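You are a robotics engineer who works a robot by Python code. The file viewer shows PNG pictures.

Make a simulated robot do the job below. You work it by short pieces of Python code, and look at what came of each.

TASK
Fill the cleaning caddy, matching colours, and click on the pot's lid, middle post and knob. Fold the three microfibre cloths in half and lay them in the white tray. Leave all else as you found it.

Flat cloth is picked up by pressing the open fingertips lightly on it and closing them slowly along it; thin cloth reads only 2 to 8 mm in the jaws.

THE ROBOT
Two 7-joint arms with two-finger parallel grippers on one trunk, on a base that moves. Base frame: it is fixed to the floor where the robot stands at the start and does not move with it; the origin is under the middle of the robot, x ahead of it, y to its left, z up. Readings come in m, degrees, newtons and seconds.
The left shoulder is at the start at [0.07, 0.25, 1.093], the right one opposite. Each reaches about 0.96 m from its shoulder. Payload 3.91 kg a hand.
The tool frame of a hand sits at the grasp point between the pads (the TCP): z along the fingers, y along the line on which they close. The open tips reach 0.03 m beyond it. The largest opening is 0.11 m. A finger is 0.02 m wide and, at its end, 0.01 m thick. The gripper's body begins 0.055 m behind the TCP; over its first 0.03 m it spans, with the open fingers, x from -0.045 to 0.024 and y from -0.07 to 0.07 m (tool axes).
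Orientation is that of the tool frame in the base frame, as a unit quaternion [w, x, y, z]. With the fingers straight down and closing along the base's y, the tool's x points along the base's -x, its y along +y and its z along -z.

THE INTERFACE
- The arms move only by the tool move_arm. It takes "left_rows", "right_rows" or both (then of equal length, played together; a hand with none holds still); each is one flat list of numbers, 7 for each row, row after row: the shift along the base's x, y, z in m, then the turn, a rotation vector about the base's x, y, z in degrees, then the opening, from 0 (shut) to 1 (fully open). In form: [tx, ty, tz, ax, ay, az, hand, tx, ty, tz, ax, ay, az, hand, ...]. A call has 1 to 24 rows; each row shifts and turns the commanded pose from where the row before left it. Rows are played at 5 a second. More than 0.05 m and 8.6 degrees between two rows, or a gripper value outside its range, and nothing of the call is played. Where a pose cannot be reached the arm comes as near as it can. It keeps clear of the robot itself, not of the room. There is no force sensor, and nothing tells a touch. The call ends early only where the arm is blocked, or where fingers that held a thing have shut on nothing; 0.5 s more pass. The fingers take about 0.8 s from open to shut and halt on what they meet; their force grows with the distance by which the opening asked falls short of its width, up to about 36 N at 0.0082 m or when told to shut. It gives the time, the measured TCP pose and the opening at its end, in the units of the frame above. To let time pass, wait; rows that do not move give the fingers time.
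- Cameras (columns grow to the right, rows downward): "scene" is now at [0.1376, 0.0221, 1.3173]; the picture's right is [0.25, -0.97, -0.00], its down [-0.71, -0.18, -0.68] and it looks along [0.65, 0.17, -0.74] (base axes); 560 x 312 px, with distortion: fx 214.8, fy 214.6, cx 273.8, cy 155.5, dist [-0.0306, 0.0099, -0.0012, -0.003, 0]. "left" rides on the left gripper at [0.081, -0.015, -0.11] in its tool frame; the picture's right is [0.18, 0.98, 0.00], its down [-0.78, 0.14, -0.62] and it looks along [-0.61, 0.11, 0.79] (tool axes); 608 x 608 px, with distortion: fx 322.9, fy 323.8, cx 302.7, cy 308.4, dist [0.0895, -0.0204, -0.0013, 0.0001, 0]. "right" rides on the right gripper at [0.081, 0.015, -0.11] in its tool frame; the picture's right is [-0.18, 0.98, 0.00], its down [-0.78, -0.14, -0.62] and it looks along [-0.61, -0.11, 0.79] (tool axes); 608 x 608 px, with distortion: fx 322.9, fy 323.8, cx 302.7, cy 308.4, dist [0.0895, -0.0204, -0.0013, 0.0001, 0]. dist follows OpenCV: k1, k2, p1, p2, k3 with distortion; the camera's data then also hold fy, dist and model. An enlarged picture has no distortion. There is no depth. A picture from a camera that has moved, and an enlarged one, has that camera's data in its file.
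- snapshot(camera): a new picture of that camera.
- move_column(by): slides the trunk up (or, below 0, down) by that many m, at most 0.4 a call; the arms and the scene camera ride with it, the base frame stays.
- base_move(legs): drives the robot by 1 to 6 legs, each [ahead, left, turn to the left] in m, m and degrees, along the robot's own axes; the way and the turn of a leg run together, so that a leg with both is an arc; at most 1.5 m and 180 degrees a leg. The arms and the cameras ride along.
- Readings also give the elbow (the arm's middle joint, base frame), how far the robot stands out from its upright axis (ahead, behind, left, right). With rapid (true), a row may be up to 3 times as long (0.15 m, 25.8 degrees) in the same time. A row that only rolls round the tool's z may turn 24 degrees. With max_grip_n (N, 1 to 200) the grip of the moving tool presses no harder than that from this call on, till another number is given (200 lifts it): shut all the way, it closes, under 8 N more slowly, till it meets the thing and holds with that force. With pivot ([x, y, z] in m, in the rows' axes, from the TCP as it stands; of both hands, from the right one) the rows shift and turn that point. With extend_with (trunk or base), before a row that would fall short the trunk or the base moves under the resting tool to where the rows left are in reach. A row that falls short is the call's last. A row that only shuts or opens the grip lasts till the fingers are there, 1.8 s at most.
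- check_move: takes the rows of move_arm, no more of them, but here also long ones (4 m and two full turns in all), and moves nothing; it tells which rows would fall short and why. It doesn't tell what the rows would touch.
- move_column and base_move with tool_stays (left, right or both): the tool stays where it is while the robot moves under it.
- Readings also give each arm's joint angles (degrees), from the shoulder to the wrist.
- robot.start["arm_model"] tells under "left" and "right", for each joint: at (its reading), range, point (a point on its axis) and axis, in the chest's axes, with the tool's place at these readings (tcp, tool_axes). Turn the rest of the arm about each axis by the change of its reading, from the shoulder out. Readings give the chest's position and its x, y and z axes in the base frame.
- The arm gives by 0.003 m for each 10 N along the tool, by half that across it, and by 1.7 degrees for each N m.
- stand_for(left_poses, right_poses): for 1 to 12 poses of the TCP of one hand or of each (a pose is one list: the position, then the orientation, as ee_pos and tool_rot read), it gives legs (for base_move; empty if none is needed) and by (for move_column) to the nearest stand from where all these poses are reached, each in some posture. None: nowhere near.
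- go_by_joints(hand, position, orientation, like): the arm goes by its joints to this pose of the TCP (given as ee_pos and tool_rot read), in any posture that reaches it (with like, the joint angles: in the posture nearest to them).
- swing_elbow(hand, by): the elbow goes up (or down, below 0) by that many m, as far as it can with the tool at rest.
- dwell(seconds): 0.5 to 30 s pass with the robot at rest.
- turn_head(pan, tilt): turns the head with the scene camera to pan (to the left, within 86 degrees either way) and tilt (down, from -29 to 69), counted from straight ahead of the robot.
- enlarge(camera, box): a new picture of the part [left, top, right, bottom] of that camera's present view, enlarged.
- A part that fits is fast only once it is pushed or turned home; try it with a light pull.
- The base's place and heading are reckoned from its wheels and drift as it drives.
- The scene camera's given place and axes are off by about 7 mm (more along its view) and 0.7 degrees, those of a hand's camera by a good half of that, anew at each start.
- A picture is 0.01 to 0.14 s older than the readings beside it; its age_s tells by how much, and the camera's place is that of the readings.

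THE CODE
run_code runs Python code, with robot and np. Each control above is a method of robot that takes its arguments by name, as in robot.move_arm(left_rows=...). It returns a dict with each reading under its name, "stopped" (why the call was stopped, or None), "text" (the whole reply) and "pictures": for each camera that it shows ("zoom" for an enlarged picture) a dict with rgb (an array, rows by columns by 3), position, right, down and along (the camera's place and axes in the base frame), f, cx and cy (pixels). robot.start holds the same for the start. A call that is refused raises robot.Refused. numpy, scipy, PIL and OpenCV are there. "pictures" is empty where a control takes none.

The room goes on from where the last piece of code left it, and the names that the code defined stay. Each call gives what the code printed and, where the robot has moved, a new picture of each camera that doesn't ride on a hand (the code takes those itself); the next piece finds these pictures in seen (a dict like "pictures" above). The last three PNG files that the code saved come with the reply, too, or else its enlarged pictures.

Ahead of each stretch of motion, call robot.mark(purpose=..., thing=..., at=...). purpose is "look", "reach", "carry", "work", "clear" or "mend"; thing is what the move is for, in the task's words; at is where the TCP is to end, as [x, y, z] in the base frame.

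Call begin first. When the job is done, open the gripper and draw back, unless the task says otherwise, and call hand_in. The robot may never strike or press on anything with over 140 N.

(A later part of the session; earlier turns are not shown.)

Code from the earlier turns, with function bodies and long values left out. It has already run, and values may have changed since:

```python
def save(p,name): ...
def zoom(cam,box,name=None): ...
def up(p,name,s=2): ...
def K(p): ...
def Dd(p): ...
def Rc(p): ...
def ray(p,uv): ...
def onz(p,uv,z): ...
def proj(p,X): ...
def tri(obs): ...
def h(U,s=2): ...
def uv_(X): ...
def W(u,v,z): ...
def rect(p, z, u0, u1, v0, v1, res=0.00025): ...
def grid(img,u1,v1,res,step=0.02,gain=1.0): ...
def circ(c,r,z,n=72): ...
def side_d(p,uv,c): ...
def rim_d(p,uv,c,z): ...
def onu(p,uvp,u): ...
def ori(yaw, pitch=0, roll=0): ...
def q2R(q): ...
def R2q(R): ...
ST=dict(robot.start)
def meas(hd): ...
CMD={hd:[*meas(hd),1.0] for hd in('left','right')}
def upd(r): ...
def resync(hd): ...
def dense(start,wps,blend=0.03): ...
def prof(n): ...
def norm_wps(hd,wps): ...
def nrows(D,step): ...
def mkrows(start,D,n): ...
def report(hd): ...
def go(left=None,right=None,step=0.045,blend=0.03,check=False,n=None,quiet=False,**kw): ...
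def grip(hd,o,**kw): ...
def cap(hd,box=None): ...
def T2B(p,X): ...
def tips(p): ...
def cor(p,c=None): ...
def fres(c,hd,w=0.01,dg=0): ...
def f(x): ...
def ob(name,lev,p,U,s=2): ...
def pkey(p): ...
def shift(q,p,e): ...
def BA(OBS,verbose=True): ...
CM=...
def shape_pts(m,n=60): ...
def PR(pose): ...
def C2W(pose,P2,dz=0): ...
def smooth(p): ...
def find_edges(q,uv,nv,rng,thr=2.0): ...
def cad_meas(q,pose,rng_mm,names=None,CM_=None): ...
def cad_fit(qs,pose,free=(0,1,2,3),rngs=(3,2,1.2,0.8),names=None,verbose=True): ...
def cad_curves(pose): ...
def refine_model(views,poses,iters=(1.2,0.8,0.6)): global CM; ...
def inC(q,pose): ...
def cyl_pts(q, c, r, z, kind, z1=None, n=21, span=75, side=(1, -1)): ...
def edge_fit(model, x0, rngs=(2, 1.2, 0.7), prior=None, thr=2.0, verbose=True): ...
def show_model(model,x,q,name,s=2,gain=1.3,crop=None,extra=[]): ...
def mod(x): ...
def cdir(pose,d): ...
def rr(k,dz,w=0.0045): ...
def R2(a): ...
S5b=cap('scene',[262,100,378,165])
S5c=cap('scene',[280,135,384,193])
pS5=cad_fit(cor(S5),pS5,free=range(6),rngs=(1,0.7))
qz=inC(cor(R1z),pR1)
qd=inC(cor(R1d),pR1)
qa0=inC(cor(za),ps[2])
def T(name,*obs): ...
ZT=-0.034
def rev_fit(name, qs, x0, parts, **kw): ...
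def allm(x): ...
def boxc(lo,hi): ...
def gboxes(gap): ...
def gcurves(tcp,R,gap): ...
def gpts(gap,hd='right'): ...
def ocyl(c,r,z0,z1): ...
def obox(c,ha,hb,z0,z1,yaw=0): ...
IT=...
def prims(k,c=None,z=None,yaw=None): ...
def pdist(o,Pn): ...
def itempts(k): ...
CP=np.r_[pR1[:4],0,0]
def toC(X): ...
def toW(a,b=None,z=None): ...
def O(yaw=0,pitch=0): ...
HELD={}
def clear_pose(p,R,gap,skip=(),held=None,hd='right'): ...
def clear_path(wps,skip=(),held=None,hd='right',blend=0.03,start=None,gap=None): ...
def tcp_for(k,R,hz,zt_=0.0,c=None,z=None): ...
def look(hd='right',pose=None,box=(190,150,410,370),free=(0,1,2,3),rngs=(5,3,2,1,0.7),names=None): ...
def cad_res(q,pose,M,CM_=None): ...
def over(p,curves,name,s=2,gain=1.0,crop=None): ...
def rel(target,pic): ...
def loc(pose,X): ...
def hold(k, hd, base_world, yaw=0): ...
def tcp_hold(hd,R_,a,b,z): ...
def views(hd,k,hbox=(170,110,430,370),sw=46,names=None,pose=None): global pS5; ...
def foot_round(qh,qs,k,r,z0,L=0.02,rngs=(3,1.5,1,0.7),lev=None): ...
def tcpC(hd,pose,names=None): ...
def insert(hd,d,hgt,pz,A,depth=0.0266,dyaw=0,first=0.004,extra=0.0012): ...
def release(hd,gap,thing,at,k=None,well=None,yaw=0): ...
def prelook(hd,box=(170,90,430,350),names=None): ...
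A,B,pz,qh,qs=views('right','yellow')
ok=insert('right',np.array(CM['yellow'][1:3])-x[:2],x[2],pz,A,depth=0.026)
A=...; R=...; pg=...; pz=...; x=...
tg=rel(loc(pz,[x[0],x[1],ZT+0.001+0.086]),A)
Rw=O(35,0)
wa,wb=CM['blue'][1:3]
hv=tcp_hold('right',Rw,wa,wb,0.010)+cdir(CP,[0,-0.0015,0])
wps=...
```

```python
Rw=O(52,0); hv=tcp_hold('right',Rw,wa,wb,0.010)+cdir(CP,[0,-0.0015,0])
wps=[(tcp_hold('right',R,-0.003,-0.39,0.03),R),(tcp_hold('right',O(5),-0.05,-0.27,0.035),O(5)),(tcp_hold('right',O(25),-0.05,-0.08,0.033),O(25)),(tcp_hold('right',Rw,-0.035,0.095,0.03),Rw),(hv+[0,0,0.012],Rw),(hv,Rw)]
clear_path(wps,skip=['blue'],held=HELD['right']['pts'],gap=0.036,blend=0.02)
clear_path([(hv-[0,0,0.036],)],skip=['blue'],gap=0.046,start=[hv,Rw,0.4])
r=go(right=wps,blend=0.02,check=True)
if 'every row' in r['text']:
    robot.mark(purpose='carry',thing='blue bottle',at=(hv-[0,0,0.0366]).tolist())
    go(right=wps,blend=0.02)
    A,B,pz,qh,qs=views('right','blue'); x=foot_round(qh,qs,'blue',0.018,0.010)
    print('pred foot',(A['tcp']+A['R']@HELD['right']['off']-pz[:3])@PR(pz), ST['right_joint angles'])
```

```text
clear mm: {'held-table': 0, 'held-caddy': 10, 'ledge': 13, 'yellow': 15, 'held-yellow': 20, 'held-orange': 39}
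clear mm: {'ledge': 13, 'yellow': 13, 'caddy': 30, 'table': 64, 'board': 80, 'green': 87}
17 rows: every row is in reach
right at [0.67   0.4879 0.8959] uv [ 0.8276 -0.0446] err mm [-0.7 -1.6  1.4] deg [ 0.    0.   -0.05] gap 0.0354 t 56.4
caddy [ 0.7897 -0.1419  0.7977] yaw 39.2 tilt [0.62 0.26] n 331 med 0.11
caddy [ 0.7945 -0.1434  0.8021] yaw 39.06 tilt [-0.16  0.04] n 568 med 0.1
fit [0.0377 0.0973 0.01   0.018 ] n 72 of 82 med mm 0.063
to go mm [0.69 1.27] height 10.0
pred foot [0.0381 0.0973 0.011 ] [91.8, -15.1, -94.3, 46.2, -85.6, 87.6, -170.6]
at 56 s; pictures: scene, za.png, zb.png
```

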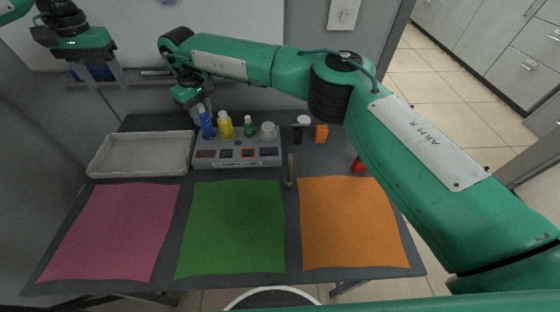

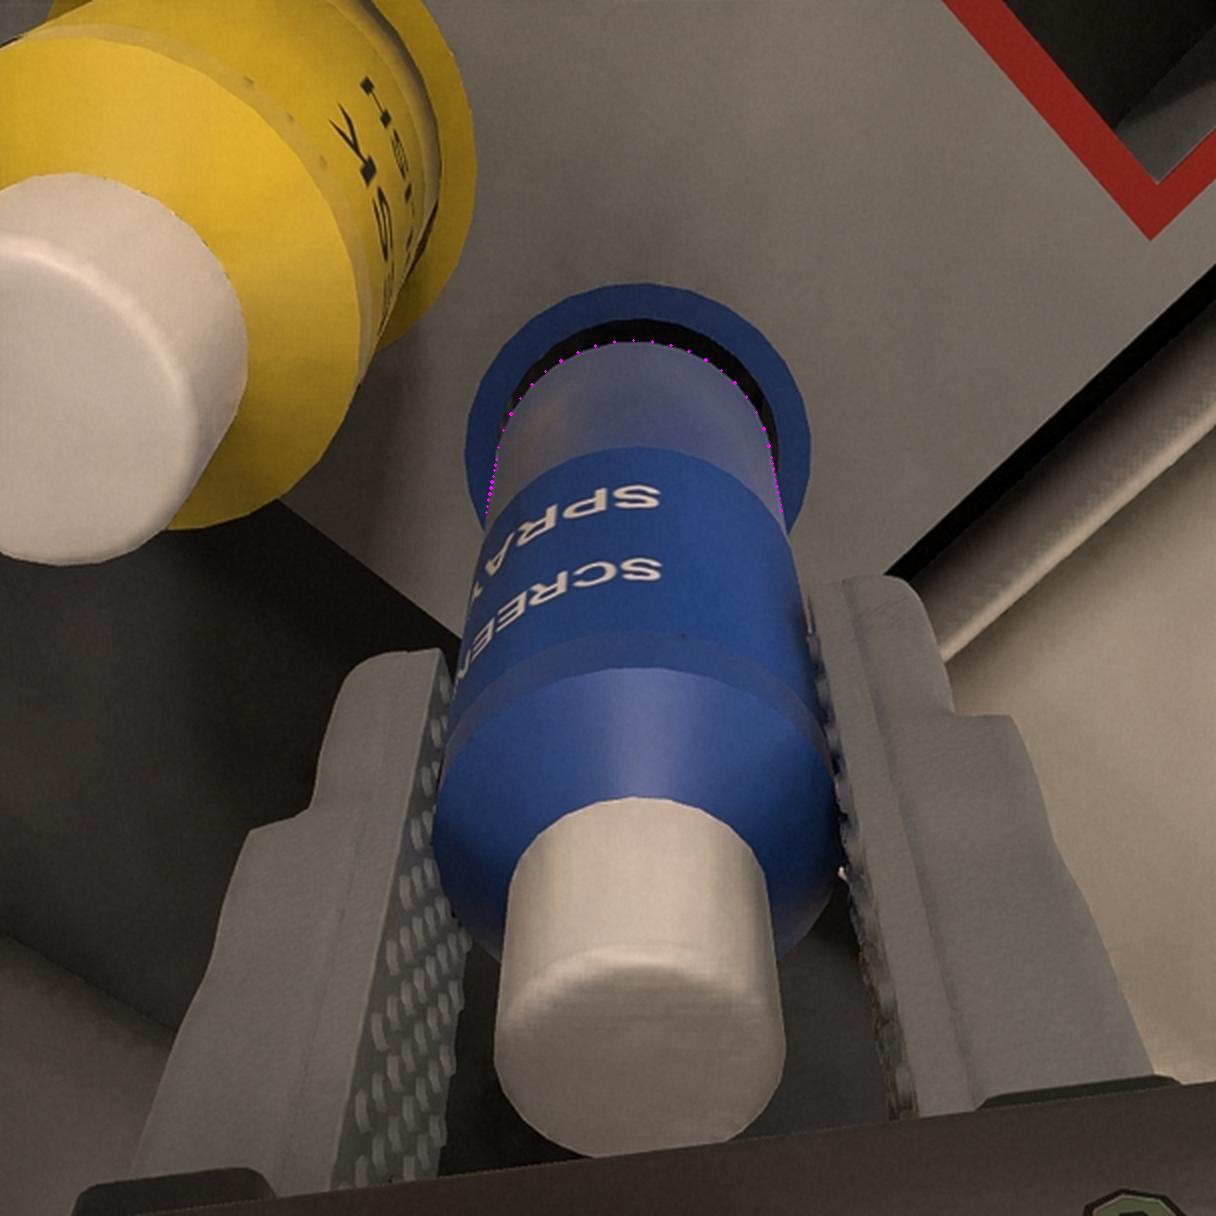

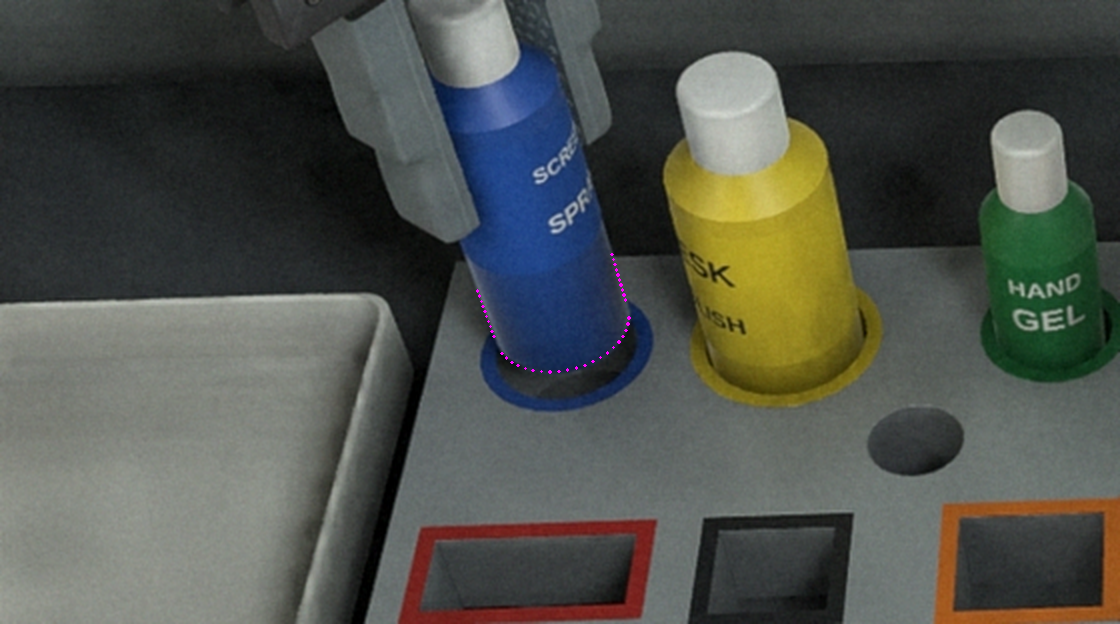

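```python
ok=insert('right',np.array(CM['blue'][1:3])-x[:2],x[2],pz,A,depth=0.026)
def box_edges(q,c,yaw,ha,hb,z0,z1,bottom=True,top=True,vert=(0.1,0.9),n=9,rc=0.0015):
    Rm=R2(yaw); o=(q['position'][:2]-np.array(c[:2]))@Rm
    cs=np.array([[ha,hb],[-ha,hb],[-ha,-hb],[ha,-hb]]); vis=[o[1]>hb,o[0]<-ha,o[1]<-hb,o[0]>ha]  # face i between corner i and i+1
    X=[];Tn=[]; t=np.linspace(0.15,0.85,n)[:,None]
    for i in range(4):
        a,b=cs[i],cs[(i+1)%4]; P2=(a+(b-a)*t)@Rm.T+c[:2]; d=np.r_[Rm@(b-a),0]; d/=np.linalg.norm(d)
        if vis[i] and bottom: X.append(np.c_[P2,np.full(n,z0)]);Tn.append(np.tile(d,(n,1)))
        if not vis[i] and top: X.append(np.c_[P2,np.full(n,z1)]);Tn.append(np.tile(d,(n,1)))
        if vert and vis[i]!=vis[i-1]:
            cc=a-np.sign(a)*rc; w=cc-o; nn=np.array([-w[1],w[0]])/np.linalg.norm(w); nn*=np.sign(nn@a)
            p=Rm@(cc+nn*rc)+c[:2]; X.append(np.c_[np.tile(p,(n,1)),z0+(z1-z0)*np.linspace(*vert,n)]);Tn.append(np.tile([0,0,1.],(n,1)))
    return np.vstack(X),np.vstack(Tn)
class Frozen:
    pass
def box_model(qs,x0,**kw):
    # x = cx,cy,yaw,ha,hb,z0,z1 ; visibility frozen at x0 by using the same branch through small changes
    def mod(x): return [(q,*box_edges2(q,x,x0,**kw)) for q in qs]
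    return mod
def box_edges2(q,x,x0,bottom=True,top=True,vert=(0.1,0.9),n=9,rc=0.0015):
    c=x[:2];yaw,ha,hb,z0,z1=x[2:7]; Rm=R2(yaw); o=(q['position'][:2]-np.array(c))@Rm; o0=(q['position'][:2]-np.array(x0[:2]))@R2(x0[2])
    cs=np.array([[ha,hb],[-ha,hb],[-ha,-hb],[ha,-hb]]); vis=[o0[1]>x0[4],o0[0]<-x0[3],o0[1]<-x0[4],o0[0]>x0[3]]
    X=[];Tn=[]; t=np.linspace(0.15,0.85,n)[:,None]
    for i in range(4):
        a,b=cs[i],cs[(i+1)%4]; P2=(a+(b-a)*t)@Rm.T+c; d=np.r_[Rm@(b-a),0]; d/=np.linalg.norm(d)
        if vis[i] and bottom: X.append(np.c_[P2,np.full(n,z0)]);Tn.append(np.tile(d,(n,1)))
        if not vis[i] and top: X.append(np.c_[P2,np.full(n,z1)]);Tn.append(np.tile(d,(n,1)))
        if vert and vis[i]!=vis[i-1]:
            cc=a-np.sign(a)*rc; w=cc-o; nn=np.array([-w[1],w[0]])/np.linalg.norm(w); nn*=np.sign(nn@a)
            p=Rm@(cc+nn*rc)+c; X.append(np.c_[np.tile(p,(n,1)),z0+(z1-z0)*np.linspace(*vert,n)]);Tn.append(np.tile([0,0,1.],(n,1)))
    return np.vstack(X),np.vstack(Tn)
q_b=inC(cor(S5b),pS5); q_c=inC(cor(S5c),pS5)
x0=[-0.098,-0.3745,np.radians(8),0.0107,0.0247,ZT,0.021]; m=box_model([q_c,qa0,qd],x0,top=False)
xr=edge_fit(m,x0,rngs=(3,2,1,0.7),prior=lambda x:[(x[6]-0.021)/0.001,(x[5]-ZT)/0.001]); print(np.degrees(xr[2]))
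show_model(m,xr,q_c,'za.png',crop=(700,130,1100,450),s=2)
if ok:
    p0=CMD['right'][0].copy()
    release('right',0.046,'blue bottle',p0+[0,0,0.07],'blue')
    IT['red']['c']=list(xr[:2]); IT['red']['yaw']=np.degrees(xr[2])
    R=O(IT['red']['yaw'],0); pg=tcp_for('red',R,0.064); pre=pg+[0,0,0.052]
    p0=CMD['right'][0]
    wps=[(p0+[0,0,0.078],None,0.43),(toW(-0.04,-0.12,0.155),O(28),0.55),(pre+[0,0,0.03],R,0.65),(pre,R,0.65)]
    clear_path(wps,blend=0.02); clear_path(wps+[(pg,)],skip=['red','blue'],blend=0.02)
    robot.mark(purpose='reach',thing='red brush',at=pg.tolist())
    go(right=wps,blend=0.02)
    A=cap('right'); B=cap('right',[170,90,430,350]); pz=CP.copy(); qB=inC(cor(B),pz)
    x0=xr+[-0.002,0.001,0,0,0,0.001,0.001]; m=box_model([qB],x0,top=False)
    x=edge_fit(m,x0,rngs=(3,2,1,0.7),prior=lambda x:[(x[6]-0.022)/0.001,(x[5]-ZT-0.001)/0.0002,(x[3]-xr[3])/0.0002]); print(np.degrees(x[2]))
    show_model(m,x,qB,'zb.png',gain=1.2,extra=[(t-pz[:3])@PR(pz) for t in tips(B)])
```

```text
entry off mm [ 0.3 -0.9 -0.6]
depth mm 25.0 side [-0.1352 -1.0404]
right at [0.6697 0.4885 0.86  ] uv [ 0.8278 -0.044 ] err mm [-0.8 -2.4  2. ] deg [-0.    0.16 -0.05] gap 0.0354 t 58.7
fit [-0.0981 -0.3738  0.1614  0.0109  0.0245 -0.035   0.021 ] n 109 of 108 med mm 0.134
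9.245847675453964
clear mm: {'blue': 5, 'ledge': 12, 'yellow': 14, 'red': 18, 'caddy': 31, 'green': 47}
clear mm: {'ledge': 12, 'yellow': 14, 'caddy': 31, 'table': 34, 'green': 47, 'post': 61}
right at [0.8618 0.0362 0.8816] uv [ 0.6912 -0.516 ] err mm [-0.7 -2.1  1.1] deg [-0.06 -0.15  0.09] gap 0.0711 t 63.8
fit [-0.1005 -0.3728  0.1553  0.0109  0.0248 -0.033   0.022 ] n 30 of 27 med mm 0.059
8.897182273898494
at 64 s; pictures: scene, za.png, zb.png
```

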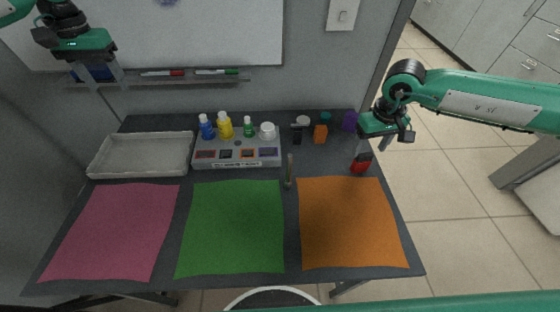

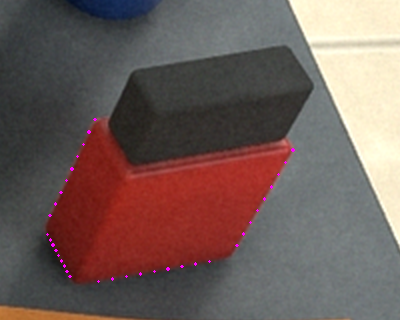

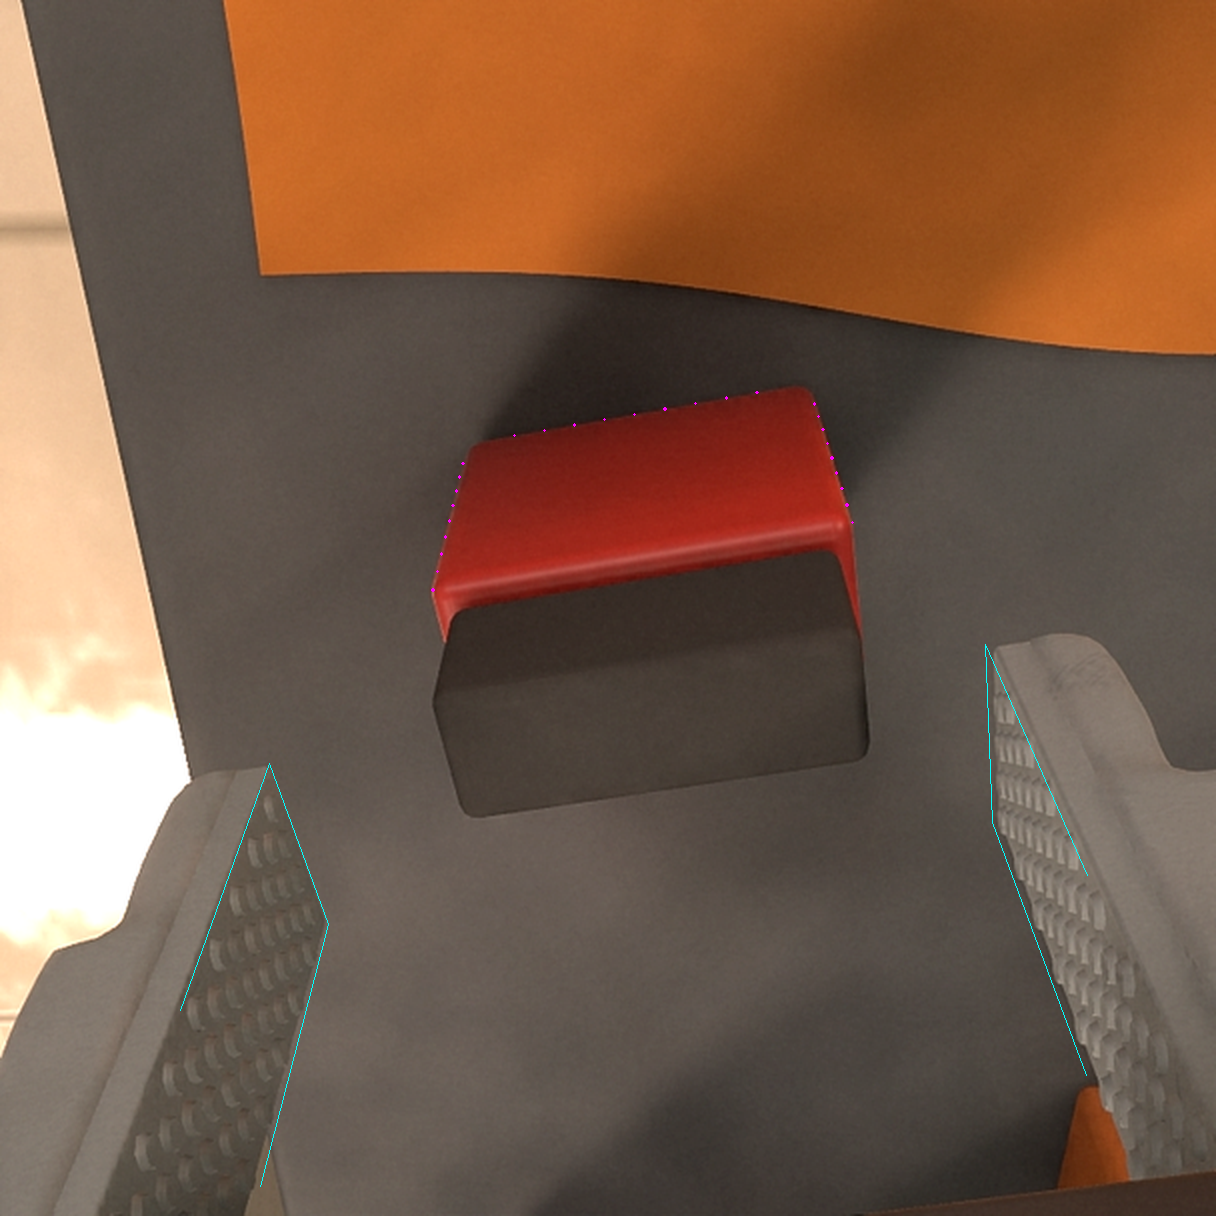

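```python
yw=np.degrees(x[2]); R=O(yw,0)
tg=rel(loc(pz,[x[0],x[1],ZT+0.001+0.064]),A); print((tg-pg)*1000)
go(right=[(tg,R,0.6)],step=0.03)
grip('right',0.0,max_grip_n=25)
hold('red','right',tg-[0,0,0.064],yw)
Rw=O(0,0); wa,wb=CM['red'][1:3]; hv=tcp_hold('right',Rw,wa,wb,0.010)+cdir(CP,[0,-0.001,0])
wps=[(tcp_hold('right',R,-0.098,-0.37,0.025),R),(tcp_hold('right',O(5),-0.065,-0.2,0.03),O(5)),(tcp_hold('right',Rw,-0.052,0.06,0.028),Rw),(hv+[0,0,0.012],Rw),(hv,Rw)]
clear_path(wps,skip=['red'],held=HELD['right']['pts'],gap=0.049,blend=0.02)
clear_path([(hv-[0,0,0.036],)],skip=['red'],gap=0.06,start=[hv,Rw,0.4])
robot.mark(purpose='carry',thing='red brush',at=(hv-[0,0,0.0366]).tolist())
go(right=wps,blend=0.02)
def foot_box(qh,qs,k,ha,hb,z0=0.010,L=0.02,rngs=(3,1.5,1,0.7),init=None,yaw=0):
    x0=np.r_[(CM[k][1:3] if init is None else init[:2]),yaw,ha,hb,z0,z0+L]; m=box_model([qh,qs],x0,top=False,vert=(0.15,1.0))
    x=edge_fit(m,x0,rngs=rngs,prior=lambda x:[(x[6]-x[5]-L)/0.0005,(x[3]-ha)/0.001,(x[4]-hb)/0.001])
    print('to go mm',((np.array(CM[k][1:3])-x[:2])*1000).round(2),'yaw',round(np.degrees(x[2]),2),'height',round(x[5]*1000,1),'well half',np.array(CM[k][3:5])-0.0045)
    show_model(m,x,qh,'za.png',gain=1.2); show_model(m,x,qs,'zb.png',gain=1.2); return x
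A,B,pz,qh,qs=views('right','red'); pf=(A['tcp']+A['R']@HELD['right']['off']-pz[:3])@PR(pz); print('pred foot',pf, ST['right_joint angles'])
x=foot_box(qh,qs,'red',0.011,0.0248,init=pf)
```

```text
[-1.8095  1.389  -0.0501]
right at [0.8598 0.0378 0.83  ] uv [ 0.6906 -0.5135] err mm [-0.9 -1.9  1.5] deg [-0.1  -0.05 -0.18] gap 0.0653 t 64.9
right at [0.8594 0.0377 0.8305] uv [ 0.6903 -0.5133] err mm [-1.3 -2.   2. ] deg [ 0.04 -0.36 -0.07] gap 0.0493 t 65.6
clear mm: {'held-table': 0, 'held-caddy': 10, 'table': 34, 'caddy': 44, 'yellow': 47, 'blue': 51}
clear mm: {'caddy': 8, 'yellow': 26, 'blue': 27, 'table': 42, 'green': 76, 'ledge': 120}
right at [0.6076 0.4369 0.8742] uv [ 0.747  -0.0448] err mm [-1.9 -0.6  1.7] deg [ 0.04 -0.11 -0.03] gap 0.049 t 69.0
caddy [ 0.7897 -0.1429  0.799 ] yaw 39.18 tilt [ 0.28 -0.05] n 578 med 0.18
caddy [ 0.7944 -0.143   0.8021] yaw 39.06 tilt [-0.16  0.04] n 510 med 0.12
pred foot [-0.0425  0.0981  0.011 ] [91.0, -9.2, -95.4, 67.6, -87.3, 85.1, -103.0]
fit [-0.0431  0.0981 -0.0037  0.0107  0.025   0.0095  0.0295] n 63 of 63 med mm 0.037
to go mm [ 1.1 -1.7] yaw -0.21 height 9.5 well half [0.0121 0.0261]
at 69 s; pictures: scene, za.png, zb.png
```

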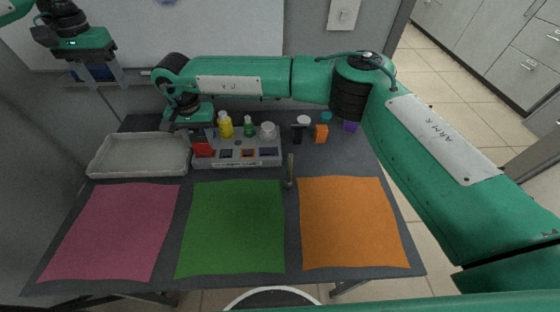

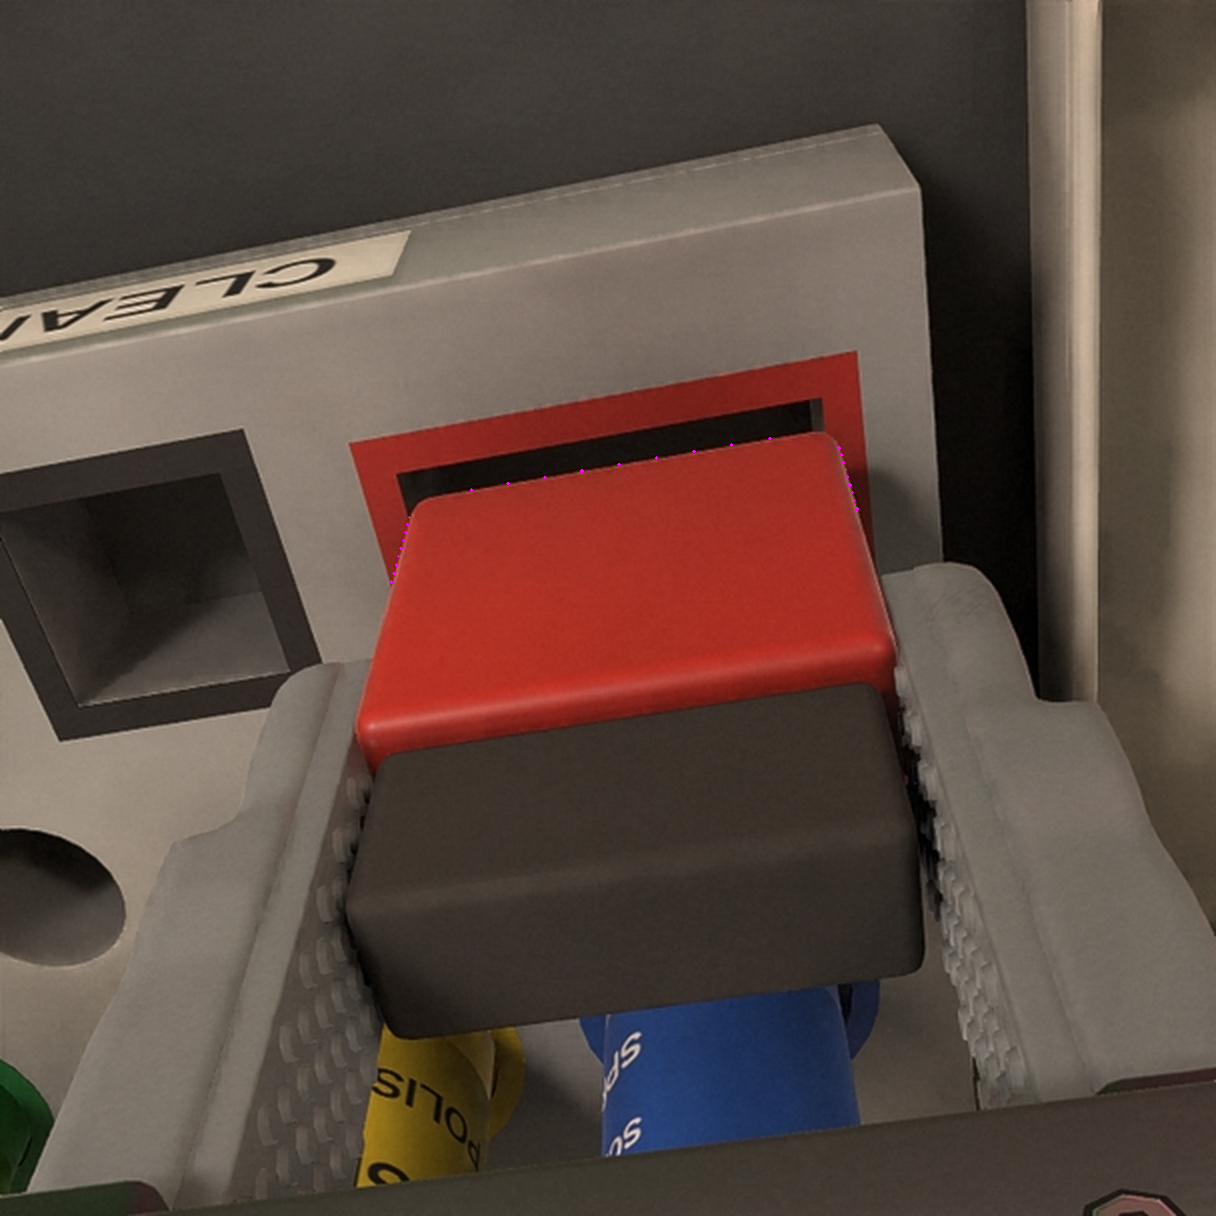

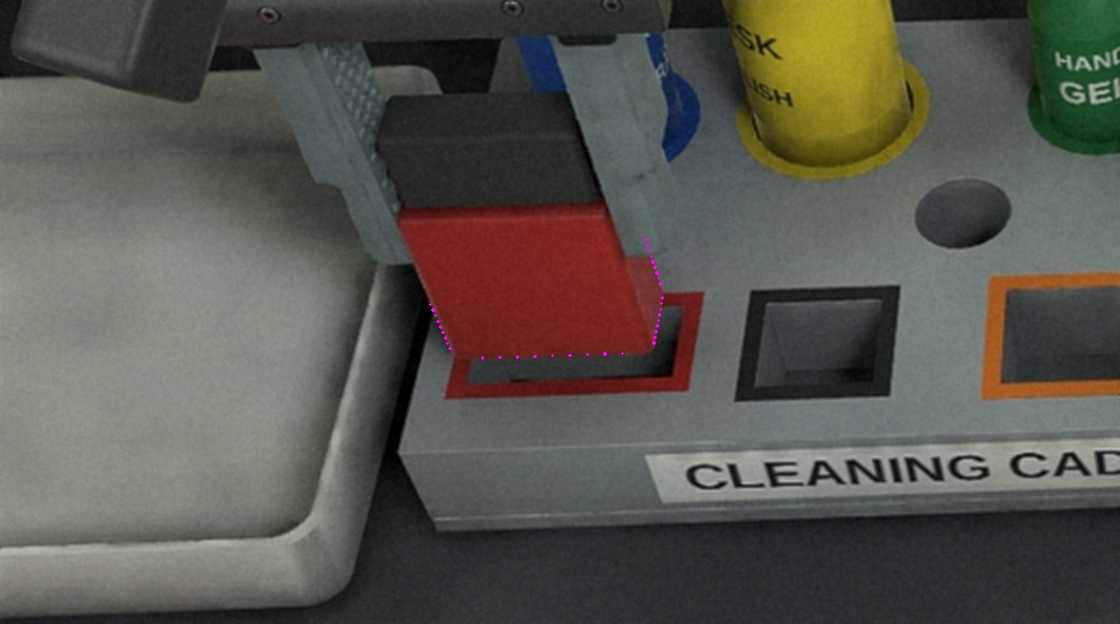

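```python
ok=insert('right',np.array(CM['red'][1:3])-x[:2]+[0.0002,0],x[5],pz,A,depth=0.0262,dyaw=-np.degrees(x[2]))
x0=[0.033,-0.273,0,0.015,0.018,ZT,0.024]; m=box_model([q_b,qa0,qz],x0)
xo=edge_fit(m,x0,rngs=(3,2,1,0.7)); print('orange',np.degrees(xo[2]))
def to_next(k,thing,gapo,hz,via,op,up=0.06,yaw=None,pre_h=0.05,prev=None):
    R=O(IT[k].get('yaw',0) if yaw is None else yaw,0); pg=tcp_for(k,R,hz); pre=pg+[0,0,pre_h]; p0=CMD['right'][0]
    wps=[(p0+[0,0,up],None,CMD['right'][2])]+via+[(pre+[0,0,0.025],R,op),(pre,R,op)]
    clear_path(wps,blend=0.015); clear_path(wps+[(pg,)],skip=[k,prev],blend=0.015)
    return R,pg,wps
if ok:
    p0=CMD['right'][0].copy()
    release('right',0.060,'red brush',p0+[0,0,0.055],'red')
    IT['orange']['c']=list(xo[:2]); IT['orange']['yaw']=np.degrees(xo[2])
    R,pg,wps=to_next('orange','orange block',0,0.063,[(toW(-0.045,-0.08,0.105),None,0.53)],0.53,prev='red',pre_h=0.043)
    robot.mark(purpose='reach',thing='orange block',at=pg.tolist())
    go(right=wps,blend=0.015)
    A=cap('right'); B=cap('right',[170,90,430,350]); pz=CP.copy(); qB=inC(cor(B),pz)
    x0=xo+[-0.002,0.001,0,0,0,0.001,0.001]; m=box_model([qB],x0)
    x=edge_fit(m,x0,rngs=(3,2,1,0.7),prior=lambda x:[(x[6]-x0[6])/0.001,(x[5]-ZT-0.001)/0.0002,(x[3]-xo[3])/0.0002]); print(np.degrees(x[2]))
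    show_model(m,x,qB,'zb.png',gain=1.2,extra=[(t-pz[:3])@PR(pz) for t in tips(B)])
    over(cap('scene',[188,105,292,170]),[],'za.png',gain=1.3)
```

```text
entry off mm [-0.4 -0.9  0.2]
depth mm 26.8 side [-0.2076 -0.6936]
right at [0.6098 0.435  0.8378] uv [ 0.7475 -0.0477] err mm [-1.8 -2.   2.4] deg [ 0.04 -0.11 -0.24] gap 0.049 t 71.8
fit [ 0.0331 -0.2739 -0.0023  0.0149  0.0178 -0.0348  0.0228] n 143 of 162 med mm 0.118
orange -0.13206429356116064
clear mm: {'red': 3, 'caddy': 9, 'black': 13, 'orange': 21, 'yellow': 24, 'blue': 26}
clear mm: {'black': 7, 'caddy': 9, 'yellow': 24, 'blue': 26, 'table': 33, 'pot': 44}
right at [0.9004 0.1953 0.8725] uv [ 0.8216 -0.417 ] err mm [-0.6 -3.3  2. ] deg [0.  0.  0.1] gap 0.0598 t 75.9
fit [ 0.0302 -0.2742 -0.0058  0.0147  0.0178 -0.033   0.0238] n 57 of 54 med mm 0.028
-0.33291331128350826
at 76 s; pictures: scene, zb.png, za.png
```

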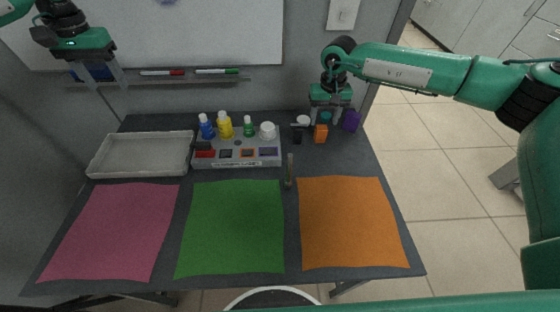

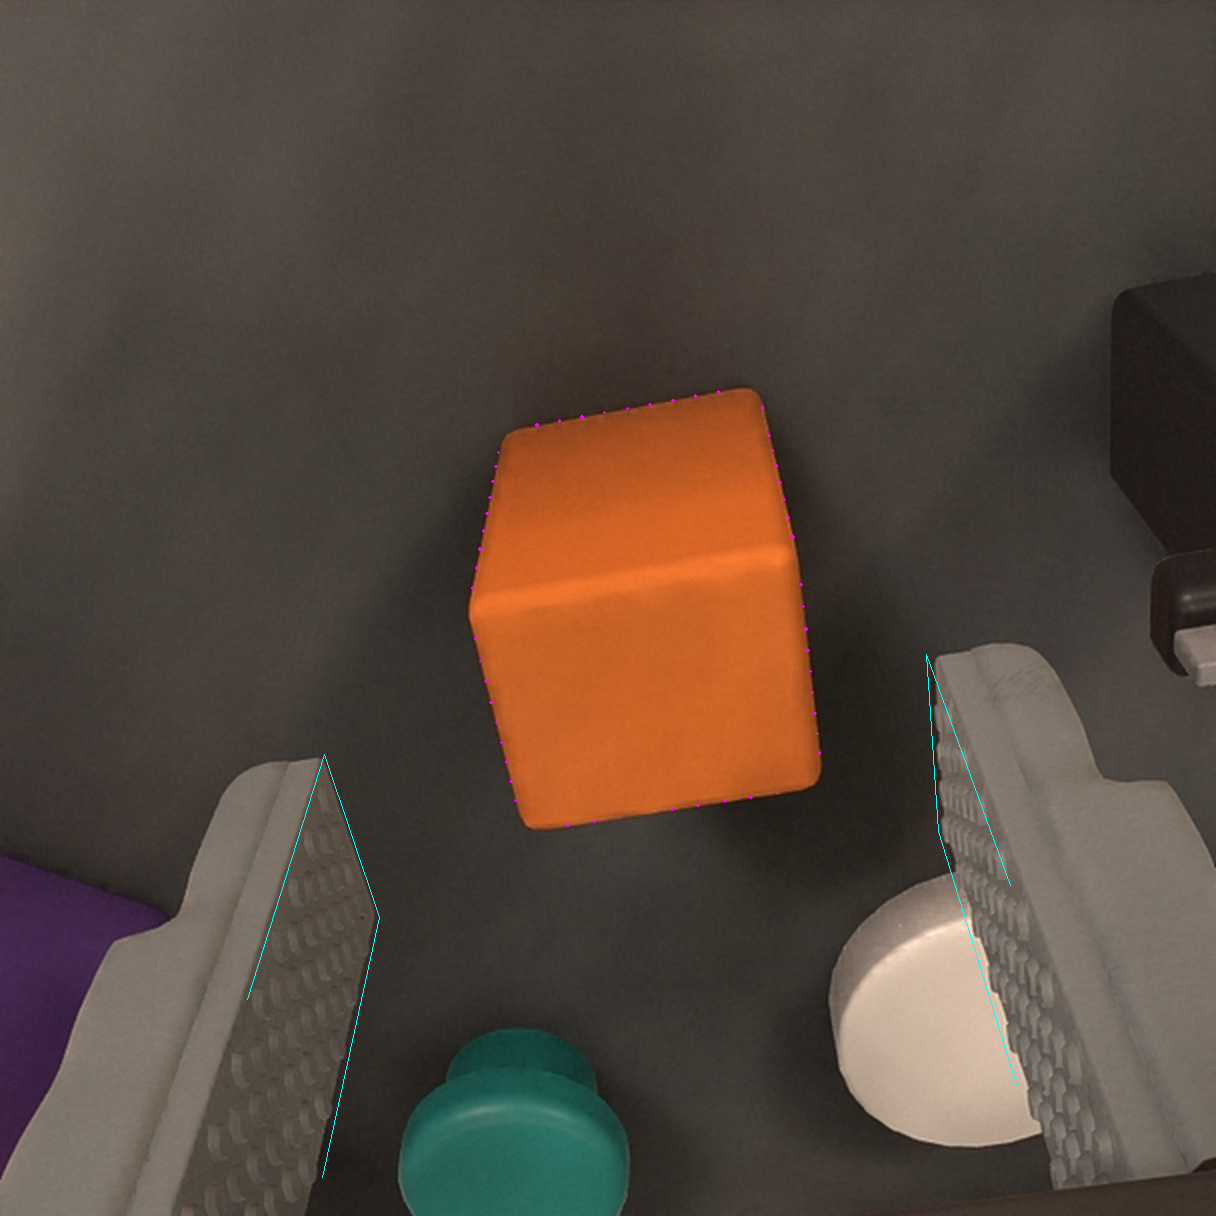

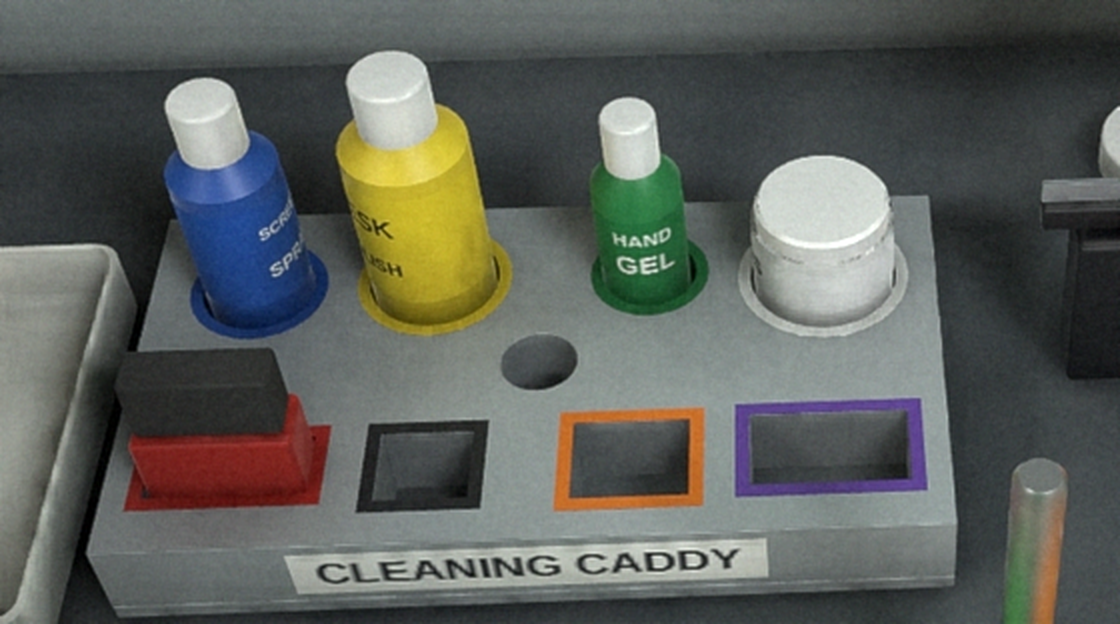

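```python
yw=np.degrees(x[2]); R=O(yw,0)
tg=rel(loc(pz,[x[0],x[1],ZT+0.001+0.063]),A); print((tg-pg)*1000)
go(right=[(tg+[0,0,0.028],R,0.45),(tg,R,0.45)],step=0.025,blend=0.005)
grip('right',0.0,max_grip_n=25)
hold('orange','right',tg-[0,0,0.063],yw)
Rw=O(0,0); wa,wb=CM['orange'][1:3]; hv=tcp_hold('right',Rw,wa,wb,0.010)+cdir(CP,[0,-0.0005,0])
wps=[(tcp_hold('right',R,0.025,-0.274,0.0),R),(tcp_hold('right',R,-0.04,-0.25,0.025),R),(tcp_hold('right',Rw,-0.046,-0.07,0.028),Rw),(hv+[0,0,0.012],Rw),(hv,Rw)]
clear_path(wps,skip=['orange'],held=HELD['right']['pts'],gap=0.036,blend=0.02)
clear_path([(hv-[0,0,0.036],)],skip=['orange'],gap=0.046,start=[hv,Rw,0.4])
robot.mark(purpose='carry',thing='orange block',at=(hv-[0,0,0.0366]).tolist())
go(right=wps,blend=0.02)
A,B,pz,qh,qs=views('right','orange'); pf=(A['tcp']+A['R']@HELD['right']['off']-pz[:3])@PR(pz); print('pred foot',pf, ST['right_joint angles'])
x=foot_box(qh,qs,'orange',0.015,0.018,init=pf)
```

```text
[-1.4475  1.2965 -0.9501]
right at [0.899  0.1968 0.8284] uv [ 0.8214 -0.415 ] err mm [-0.6 -3.1  1.8] deg [ 0.01 -0.36 -0.31] gap 0.049 t 76.7
right at [0.8989 0.1967 0.8289] uv [ 0.8213 -0.415 ] err mm [-0.7 -3.2  2.3] deg [ 0.15 -0.07 -0.21] gap 0.0354 t 77.7
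clear mm: {'held-table': -1, 'held-caddy': 10, 'black': 16, 'held-black': 27, 'table': 32, 'held-pot': 42}
clear mm: {'caddy': 7, 'yellow': 29, 'green': 38, 'table': 41, 'pot': 49, 'red': 65}
right at [0.6874 0.3342 0.8738] uv [ 0.7441 -0.1748] err mm [-1.5 -2.8  2.3] deg [ 0.11  0.04 -0.03] gap 0.0354 t 80.3
caddy [ 0.7887 -0.1429  0.7981] yaw 39.19 tilt [ 0.13 -0.06] n 595 med 0.16
caddy [ 0.7942 -0.1432  0.8021] yaw 39.06 tilt [-0.16  0.04] n 438 med 0.09
pred foot [-0.0446 -0.0318  0.0129] [91.5, 9.8, -95.8, 87.9, -88.5, 84.2, -101.6]
fit [-0.0444 -0.0322  0.0006  0.015   0.0179  0.011   0.031 ] n 56 of 63 med mm 0.074
to go mm [0.44 0.1 ] yaw 0.04 height 11.0 well half [0.0161 0.0191]
at 80 s; pictures: scene, za.png, zb.png
```

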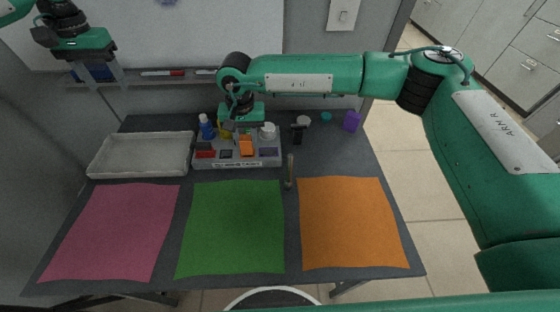

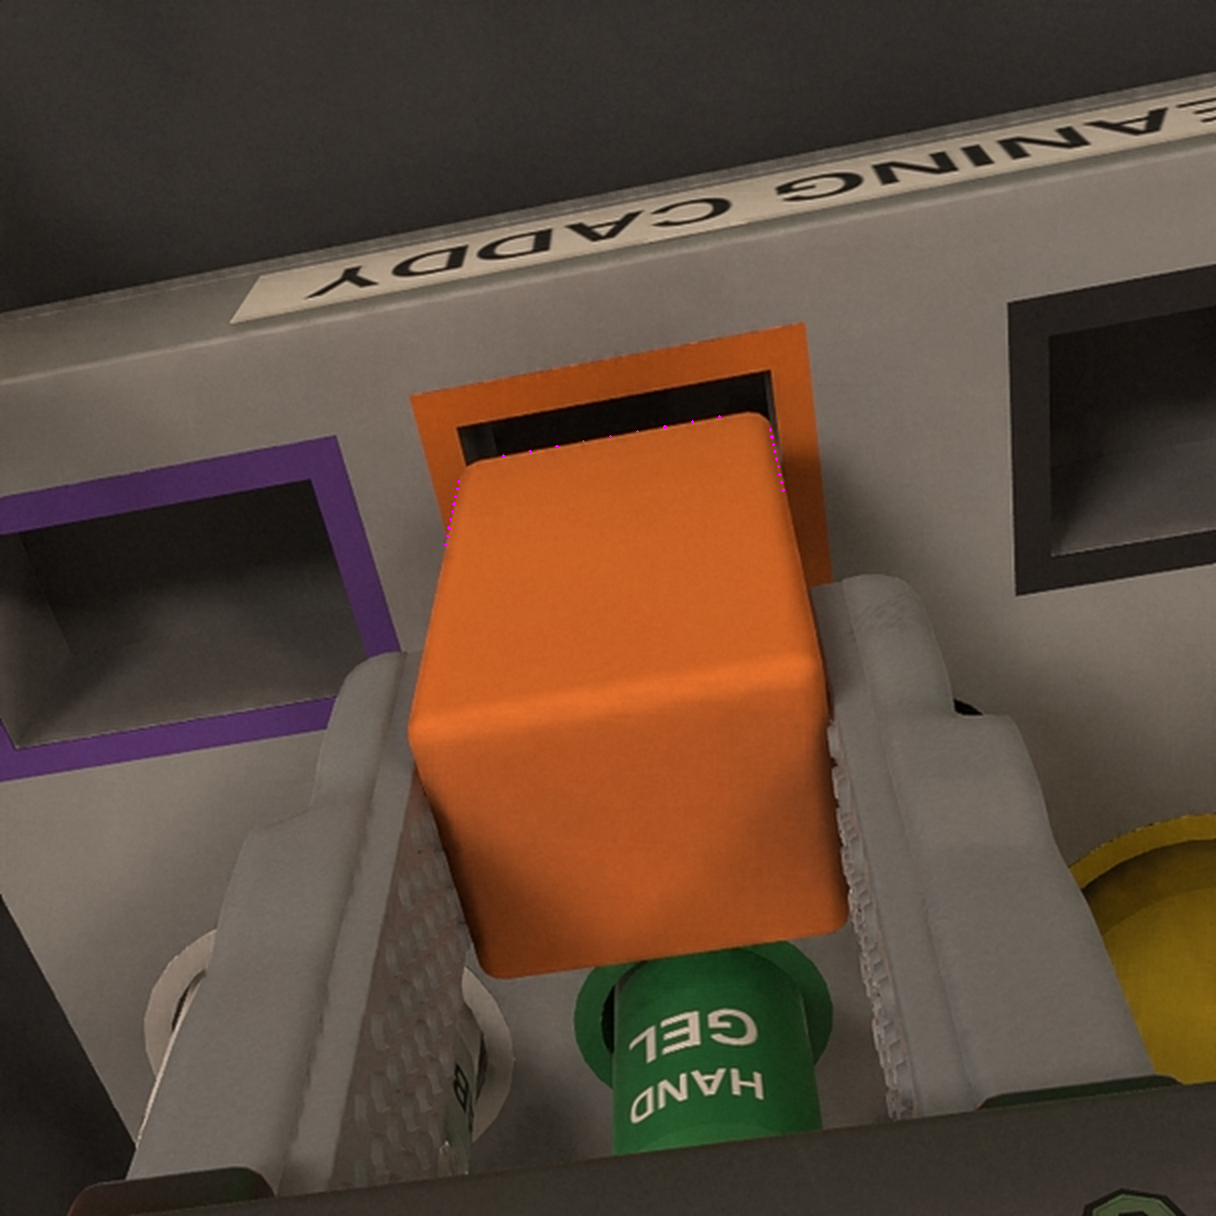

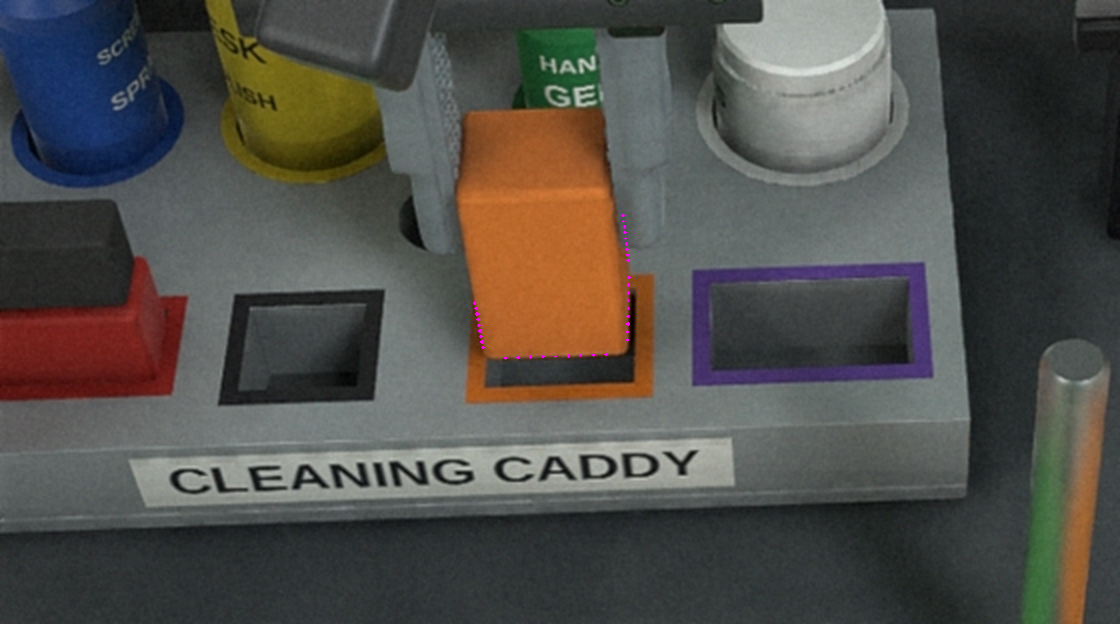

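```python
ok=insert('right',np.array(CM['orange'][1:3])-x[:2]+[0.0002,0],x[5],pz,A,depth=0.0262,dyaw=0)
S8=cap('scene',[300,100,380,145]); q8=inC(cor(S8),cad_fit(cor(cap('scene',[188,112,292,170])),pS5,free=(0,1,2),rngs=(3,2,1,0.7)))
x0=[0.085,-0.393,np.radians(-30),0.014,0.025,ZT,0.035]; m=box_model([q8,qa0],x0)
xu=edge_fit(m,x0,rngs=(5,3,2,1,0.7),prior=lambda x:[(x[5]-ZT)/0.001]); print('purple',np.degrees(xu[2]))
show_model(m,xu,q8,'za.png')
```

```text
entry off mm [-0.3 -0.7 -1.1]
depth mm 26.9 side [ 0.0643 -0.0334]
right at [0.6877 0.3347 0.8369] uv [ 0.7446 -0.1746] err mm [-1.6 -2.8  2.6] deg [ 0.11  0.04 -0.03] gap 0.0354 t 82.6
caddy [ 0.7943 -0.1433  0.8023] yaw 39.06 tilt [-0.16  0.04] n 408 med 0.1
fit [ 0.0831 -0.3926 -0.5685  0.0137  0.0254 -0.0339  0.0354] n 85 of 108 med mm 0.169
purple -32.57172854071166
at 83 s; pictures: scene, za.png
```

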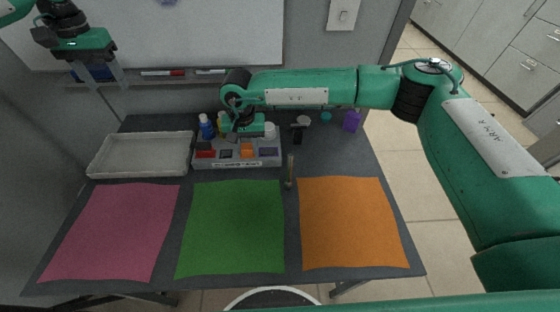

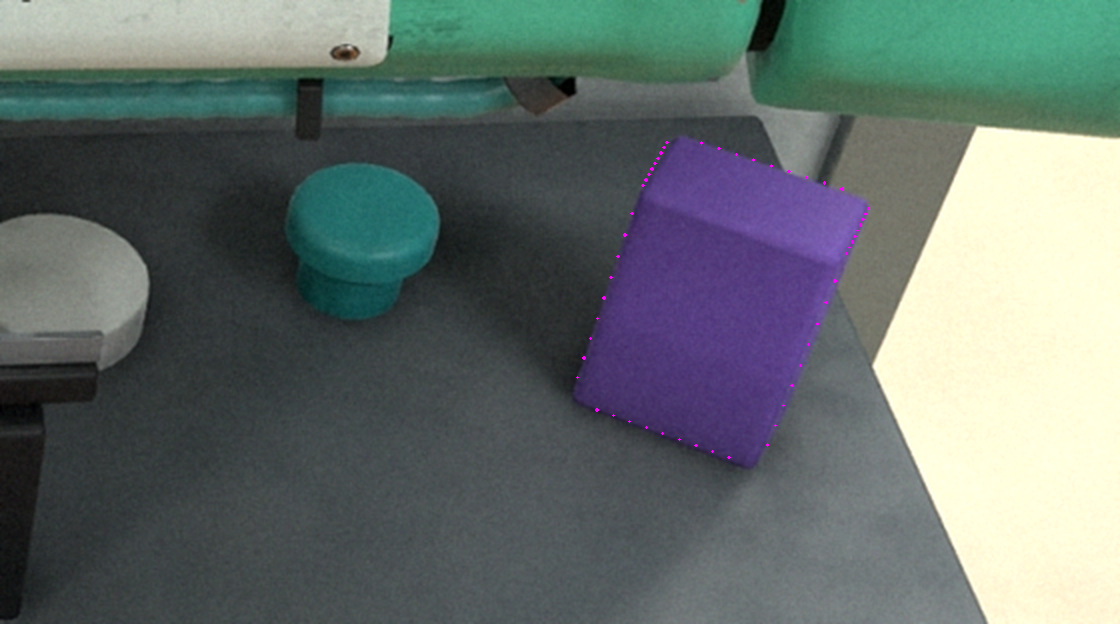

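```python
p0=CMD['right'][0].copy()
release('right',0.046,'orange block',p0+[0,0,0.05],'orange')
IT['purple']['c']=list(xu[:2]); IT['purple']['yaw']=np.degrees(xu[2])
R,pg,wps=to_next('purple','',0,0.075,[(toW(-0.02,-0.2,0.11),O(-12),0.58)],0.66,up=0.055,prev='orange',pre_h=0.043)
robot.mark(purpose='reach',thing='purple box',at=pg.tolist())
go(right=wps,blend=0.015)
A=cap('right'); B=cap('right',[170,90,430,350]); pz=CP.copy(); qB=inC(cor(B),pz)
x0=xu+[-0.002,0.0,0,0,0,0.001,0.001]; m=box_model([qB],x0)
x=edge_fit(m,x0,rngs=(4,2,1,0.7),prior=lambda x:[(x[6]-x0[6])/0.001,(x[5]-ZT-0.001)/0.0002,(x[3]-0.014)/0.0003]); print(np.degrees(x[2]))
show_model(m,x,qB,'zb.png',gain=1.2,extra=[(t-pz[:3])@PR(pz) for t in tips(B)])
```

```text
clear mm: {'orange': 5, 'caddy': 8, 'purple': 22, 'yellow': 28, 'black': 32, 'green': 38}
clear mm: {'caddy': 8, 'yellow': 28, 'black': 32, 'knob': 36, 'green': 38, 'table': 42}
right at [1.0142 0.1357 0.8846] uv [ 0.8722 -0.5351] err mm [-0.6 -2.5  2.1] deg [ 0.35 -0.09 -0.07] gap 0.0728 t 86.8
fit [ 0.0814 -0.3937 -0.6014  0.0137  0.0247 -0.033   0.0351] n 53 of 54 med mm 0.033
-34.458005613052876
at 87 s; pictures: scene, zb.png
```

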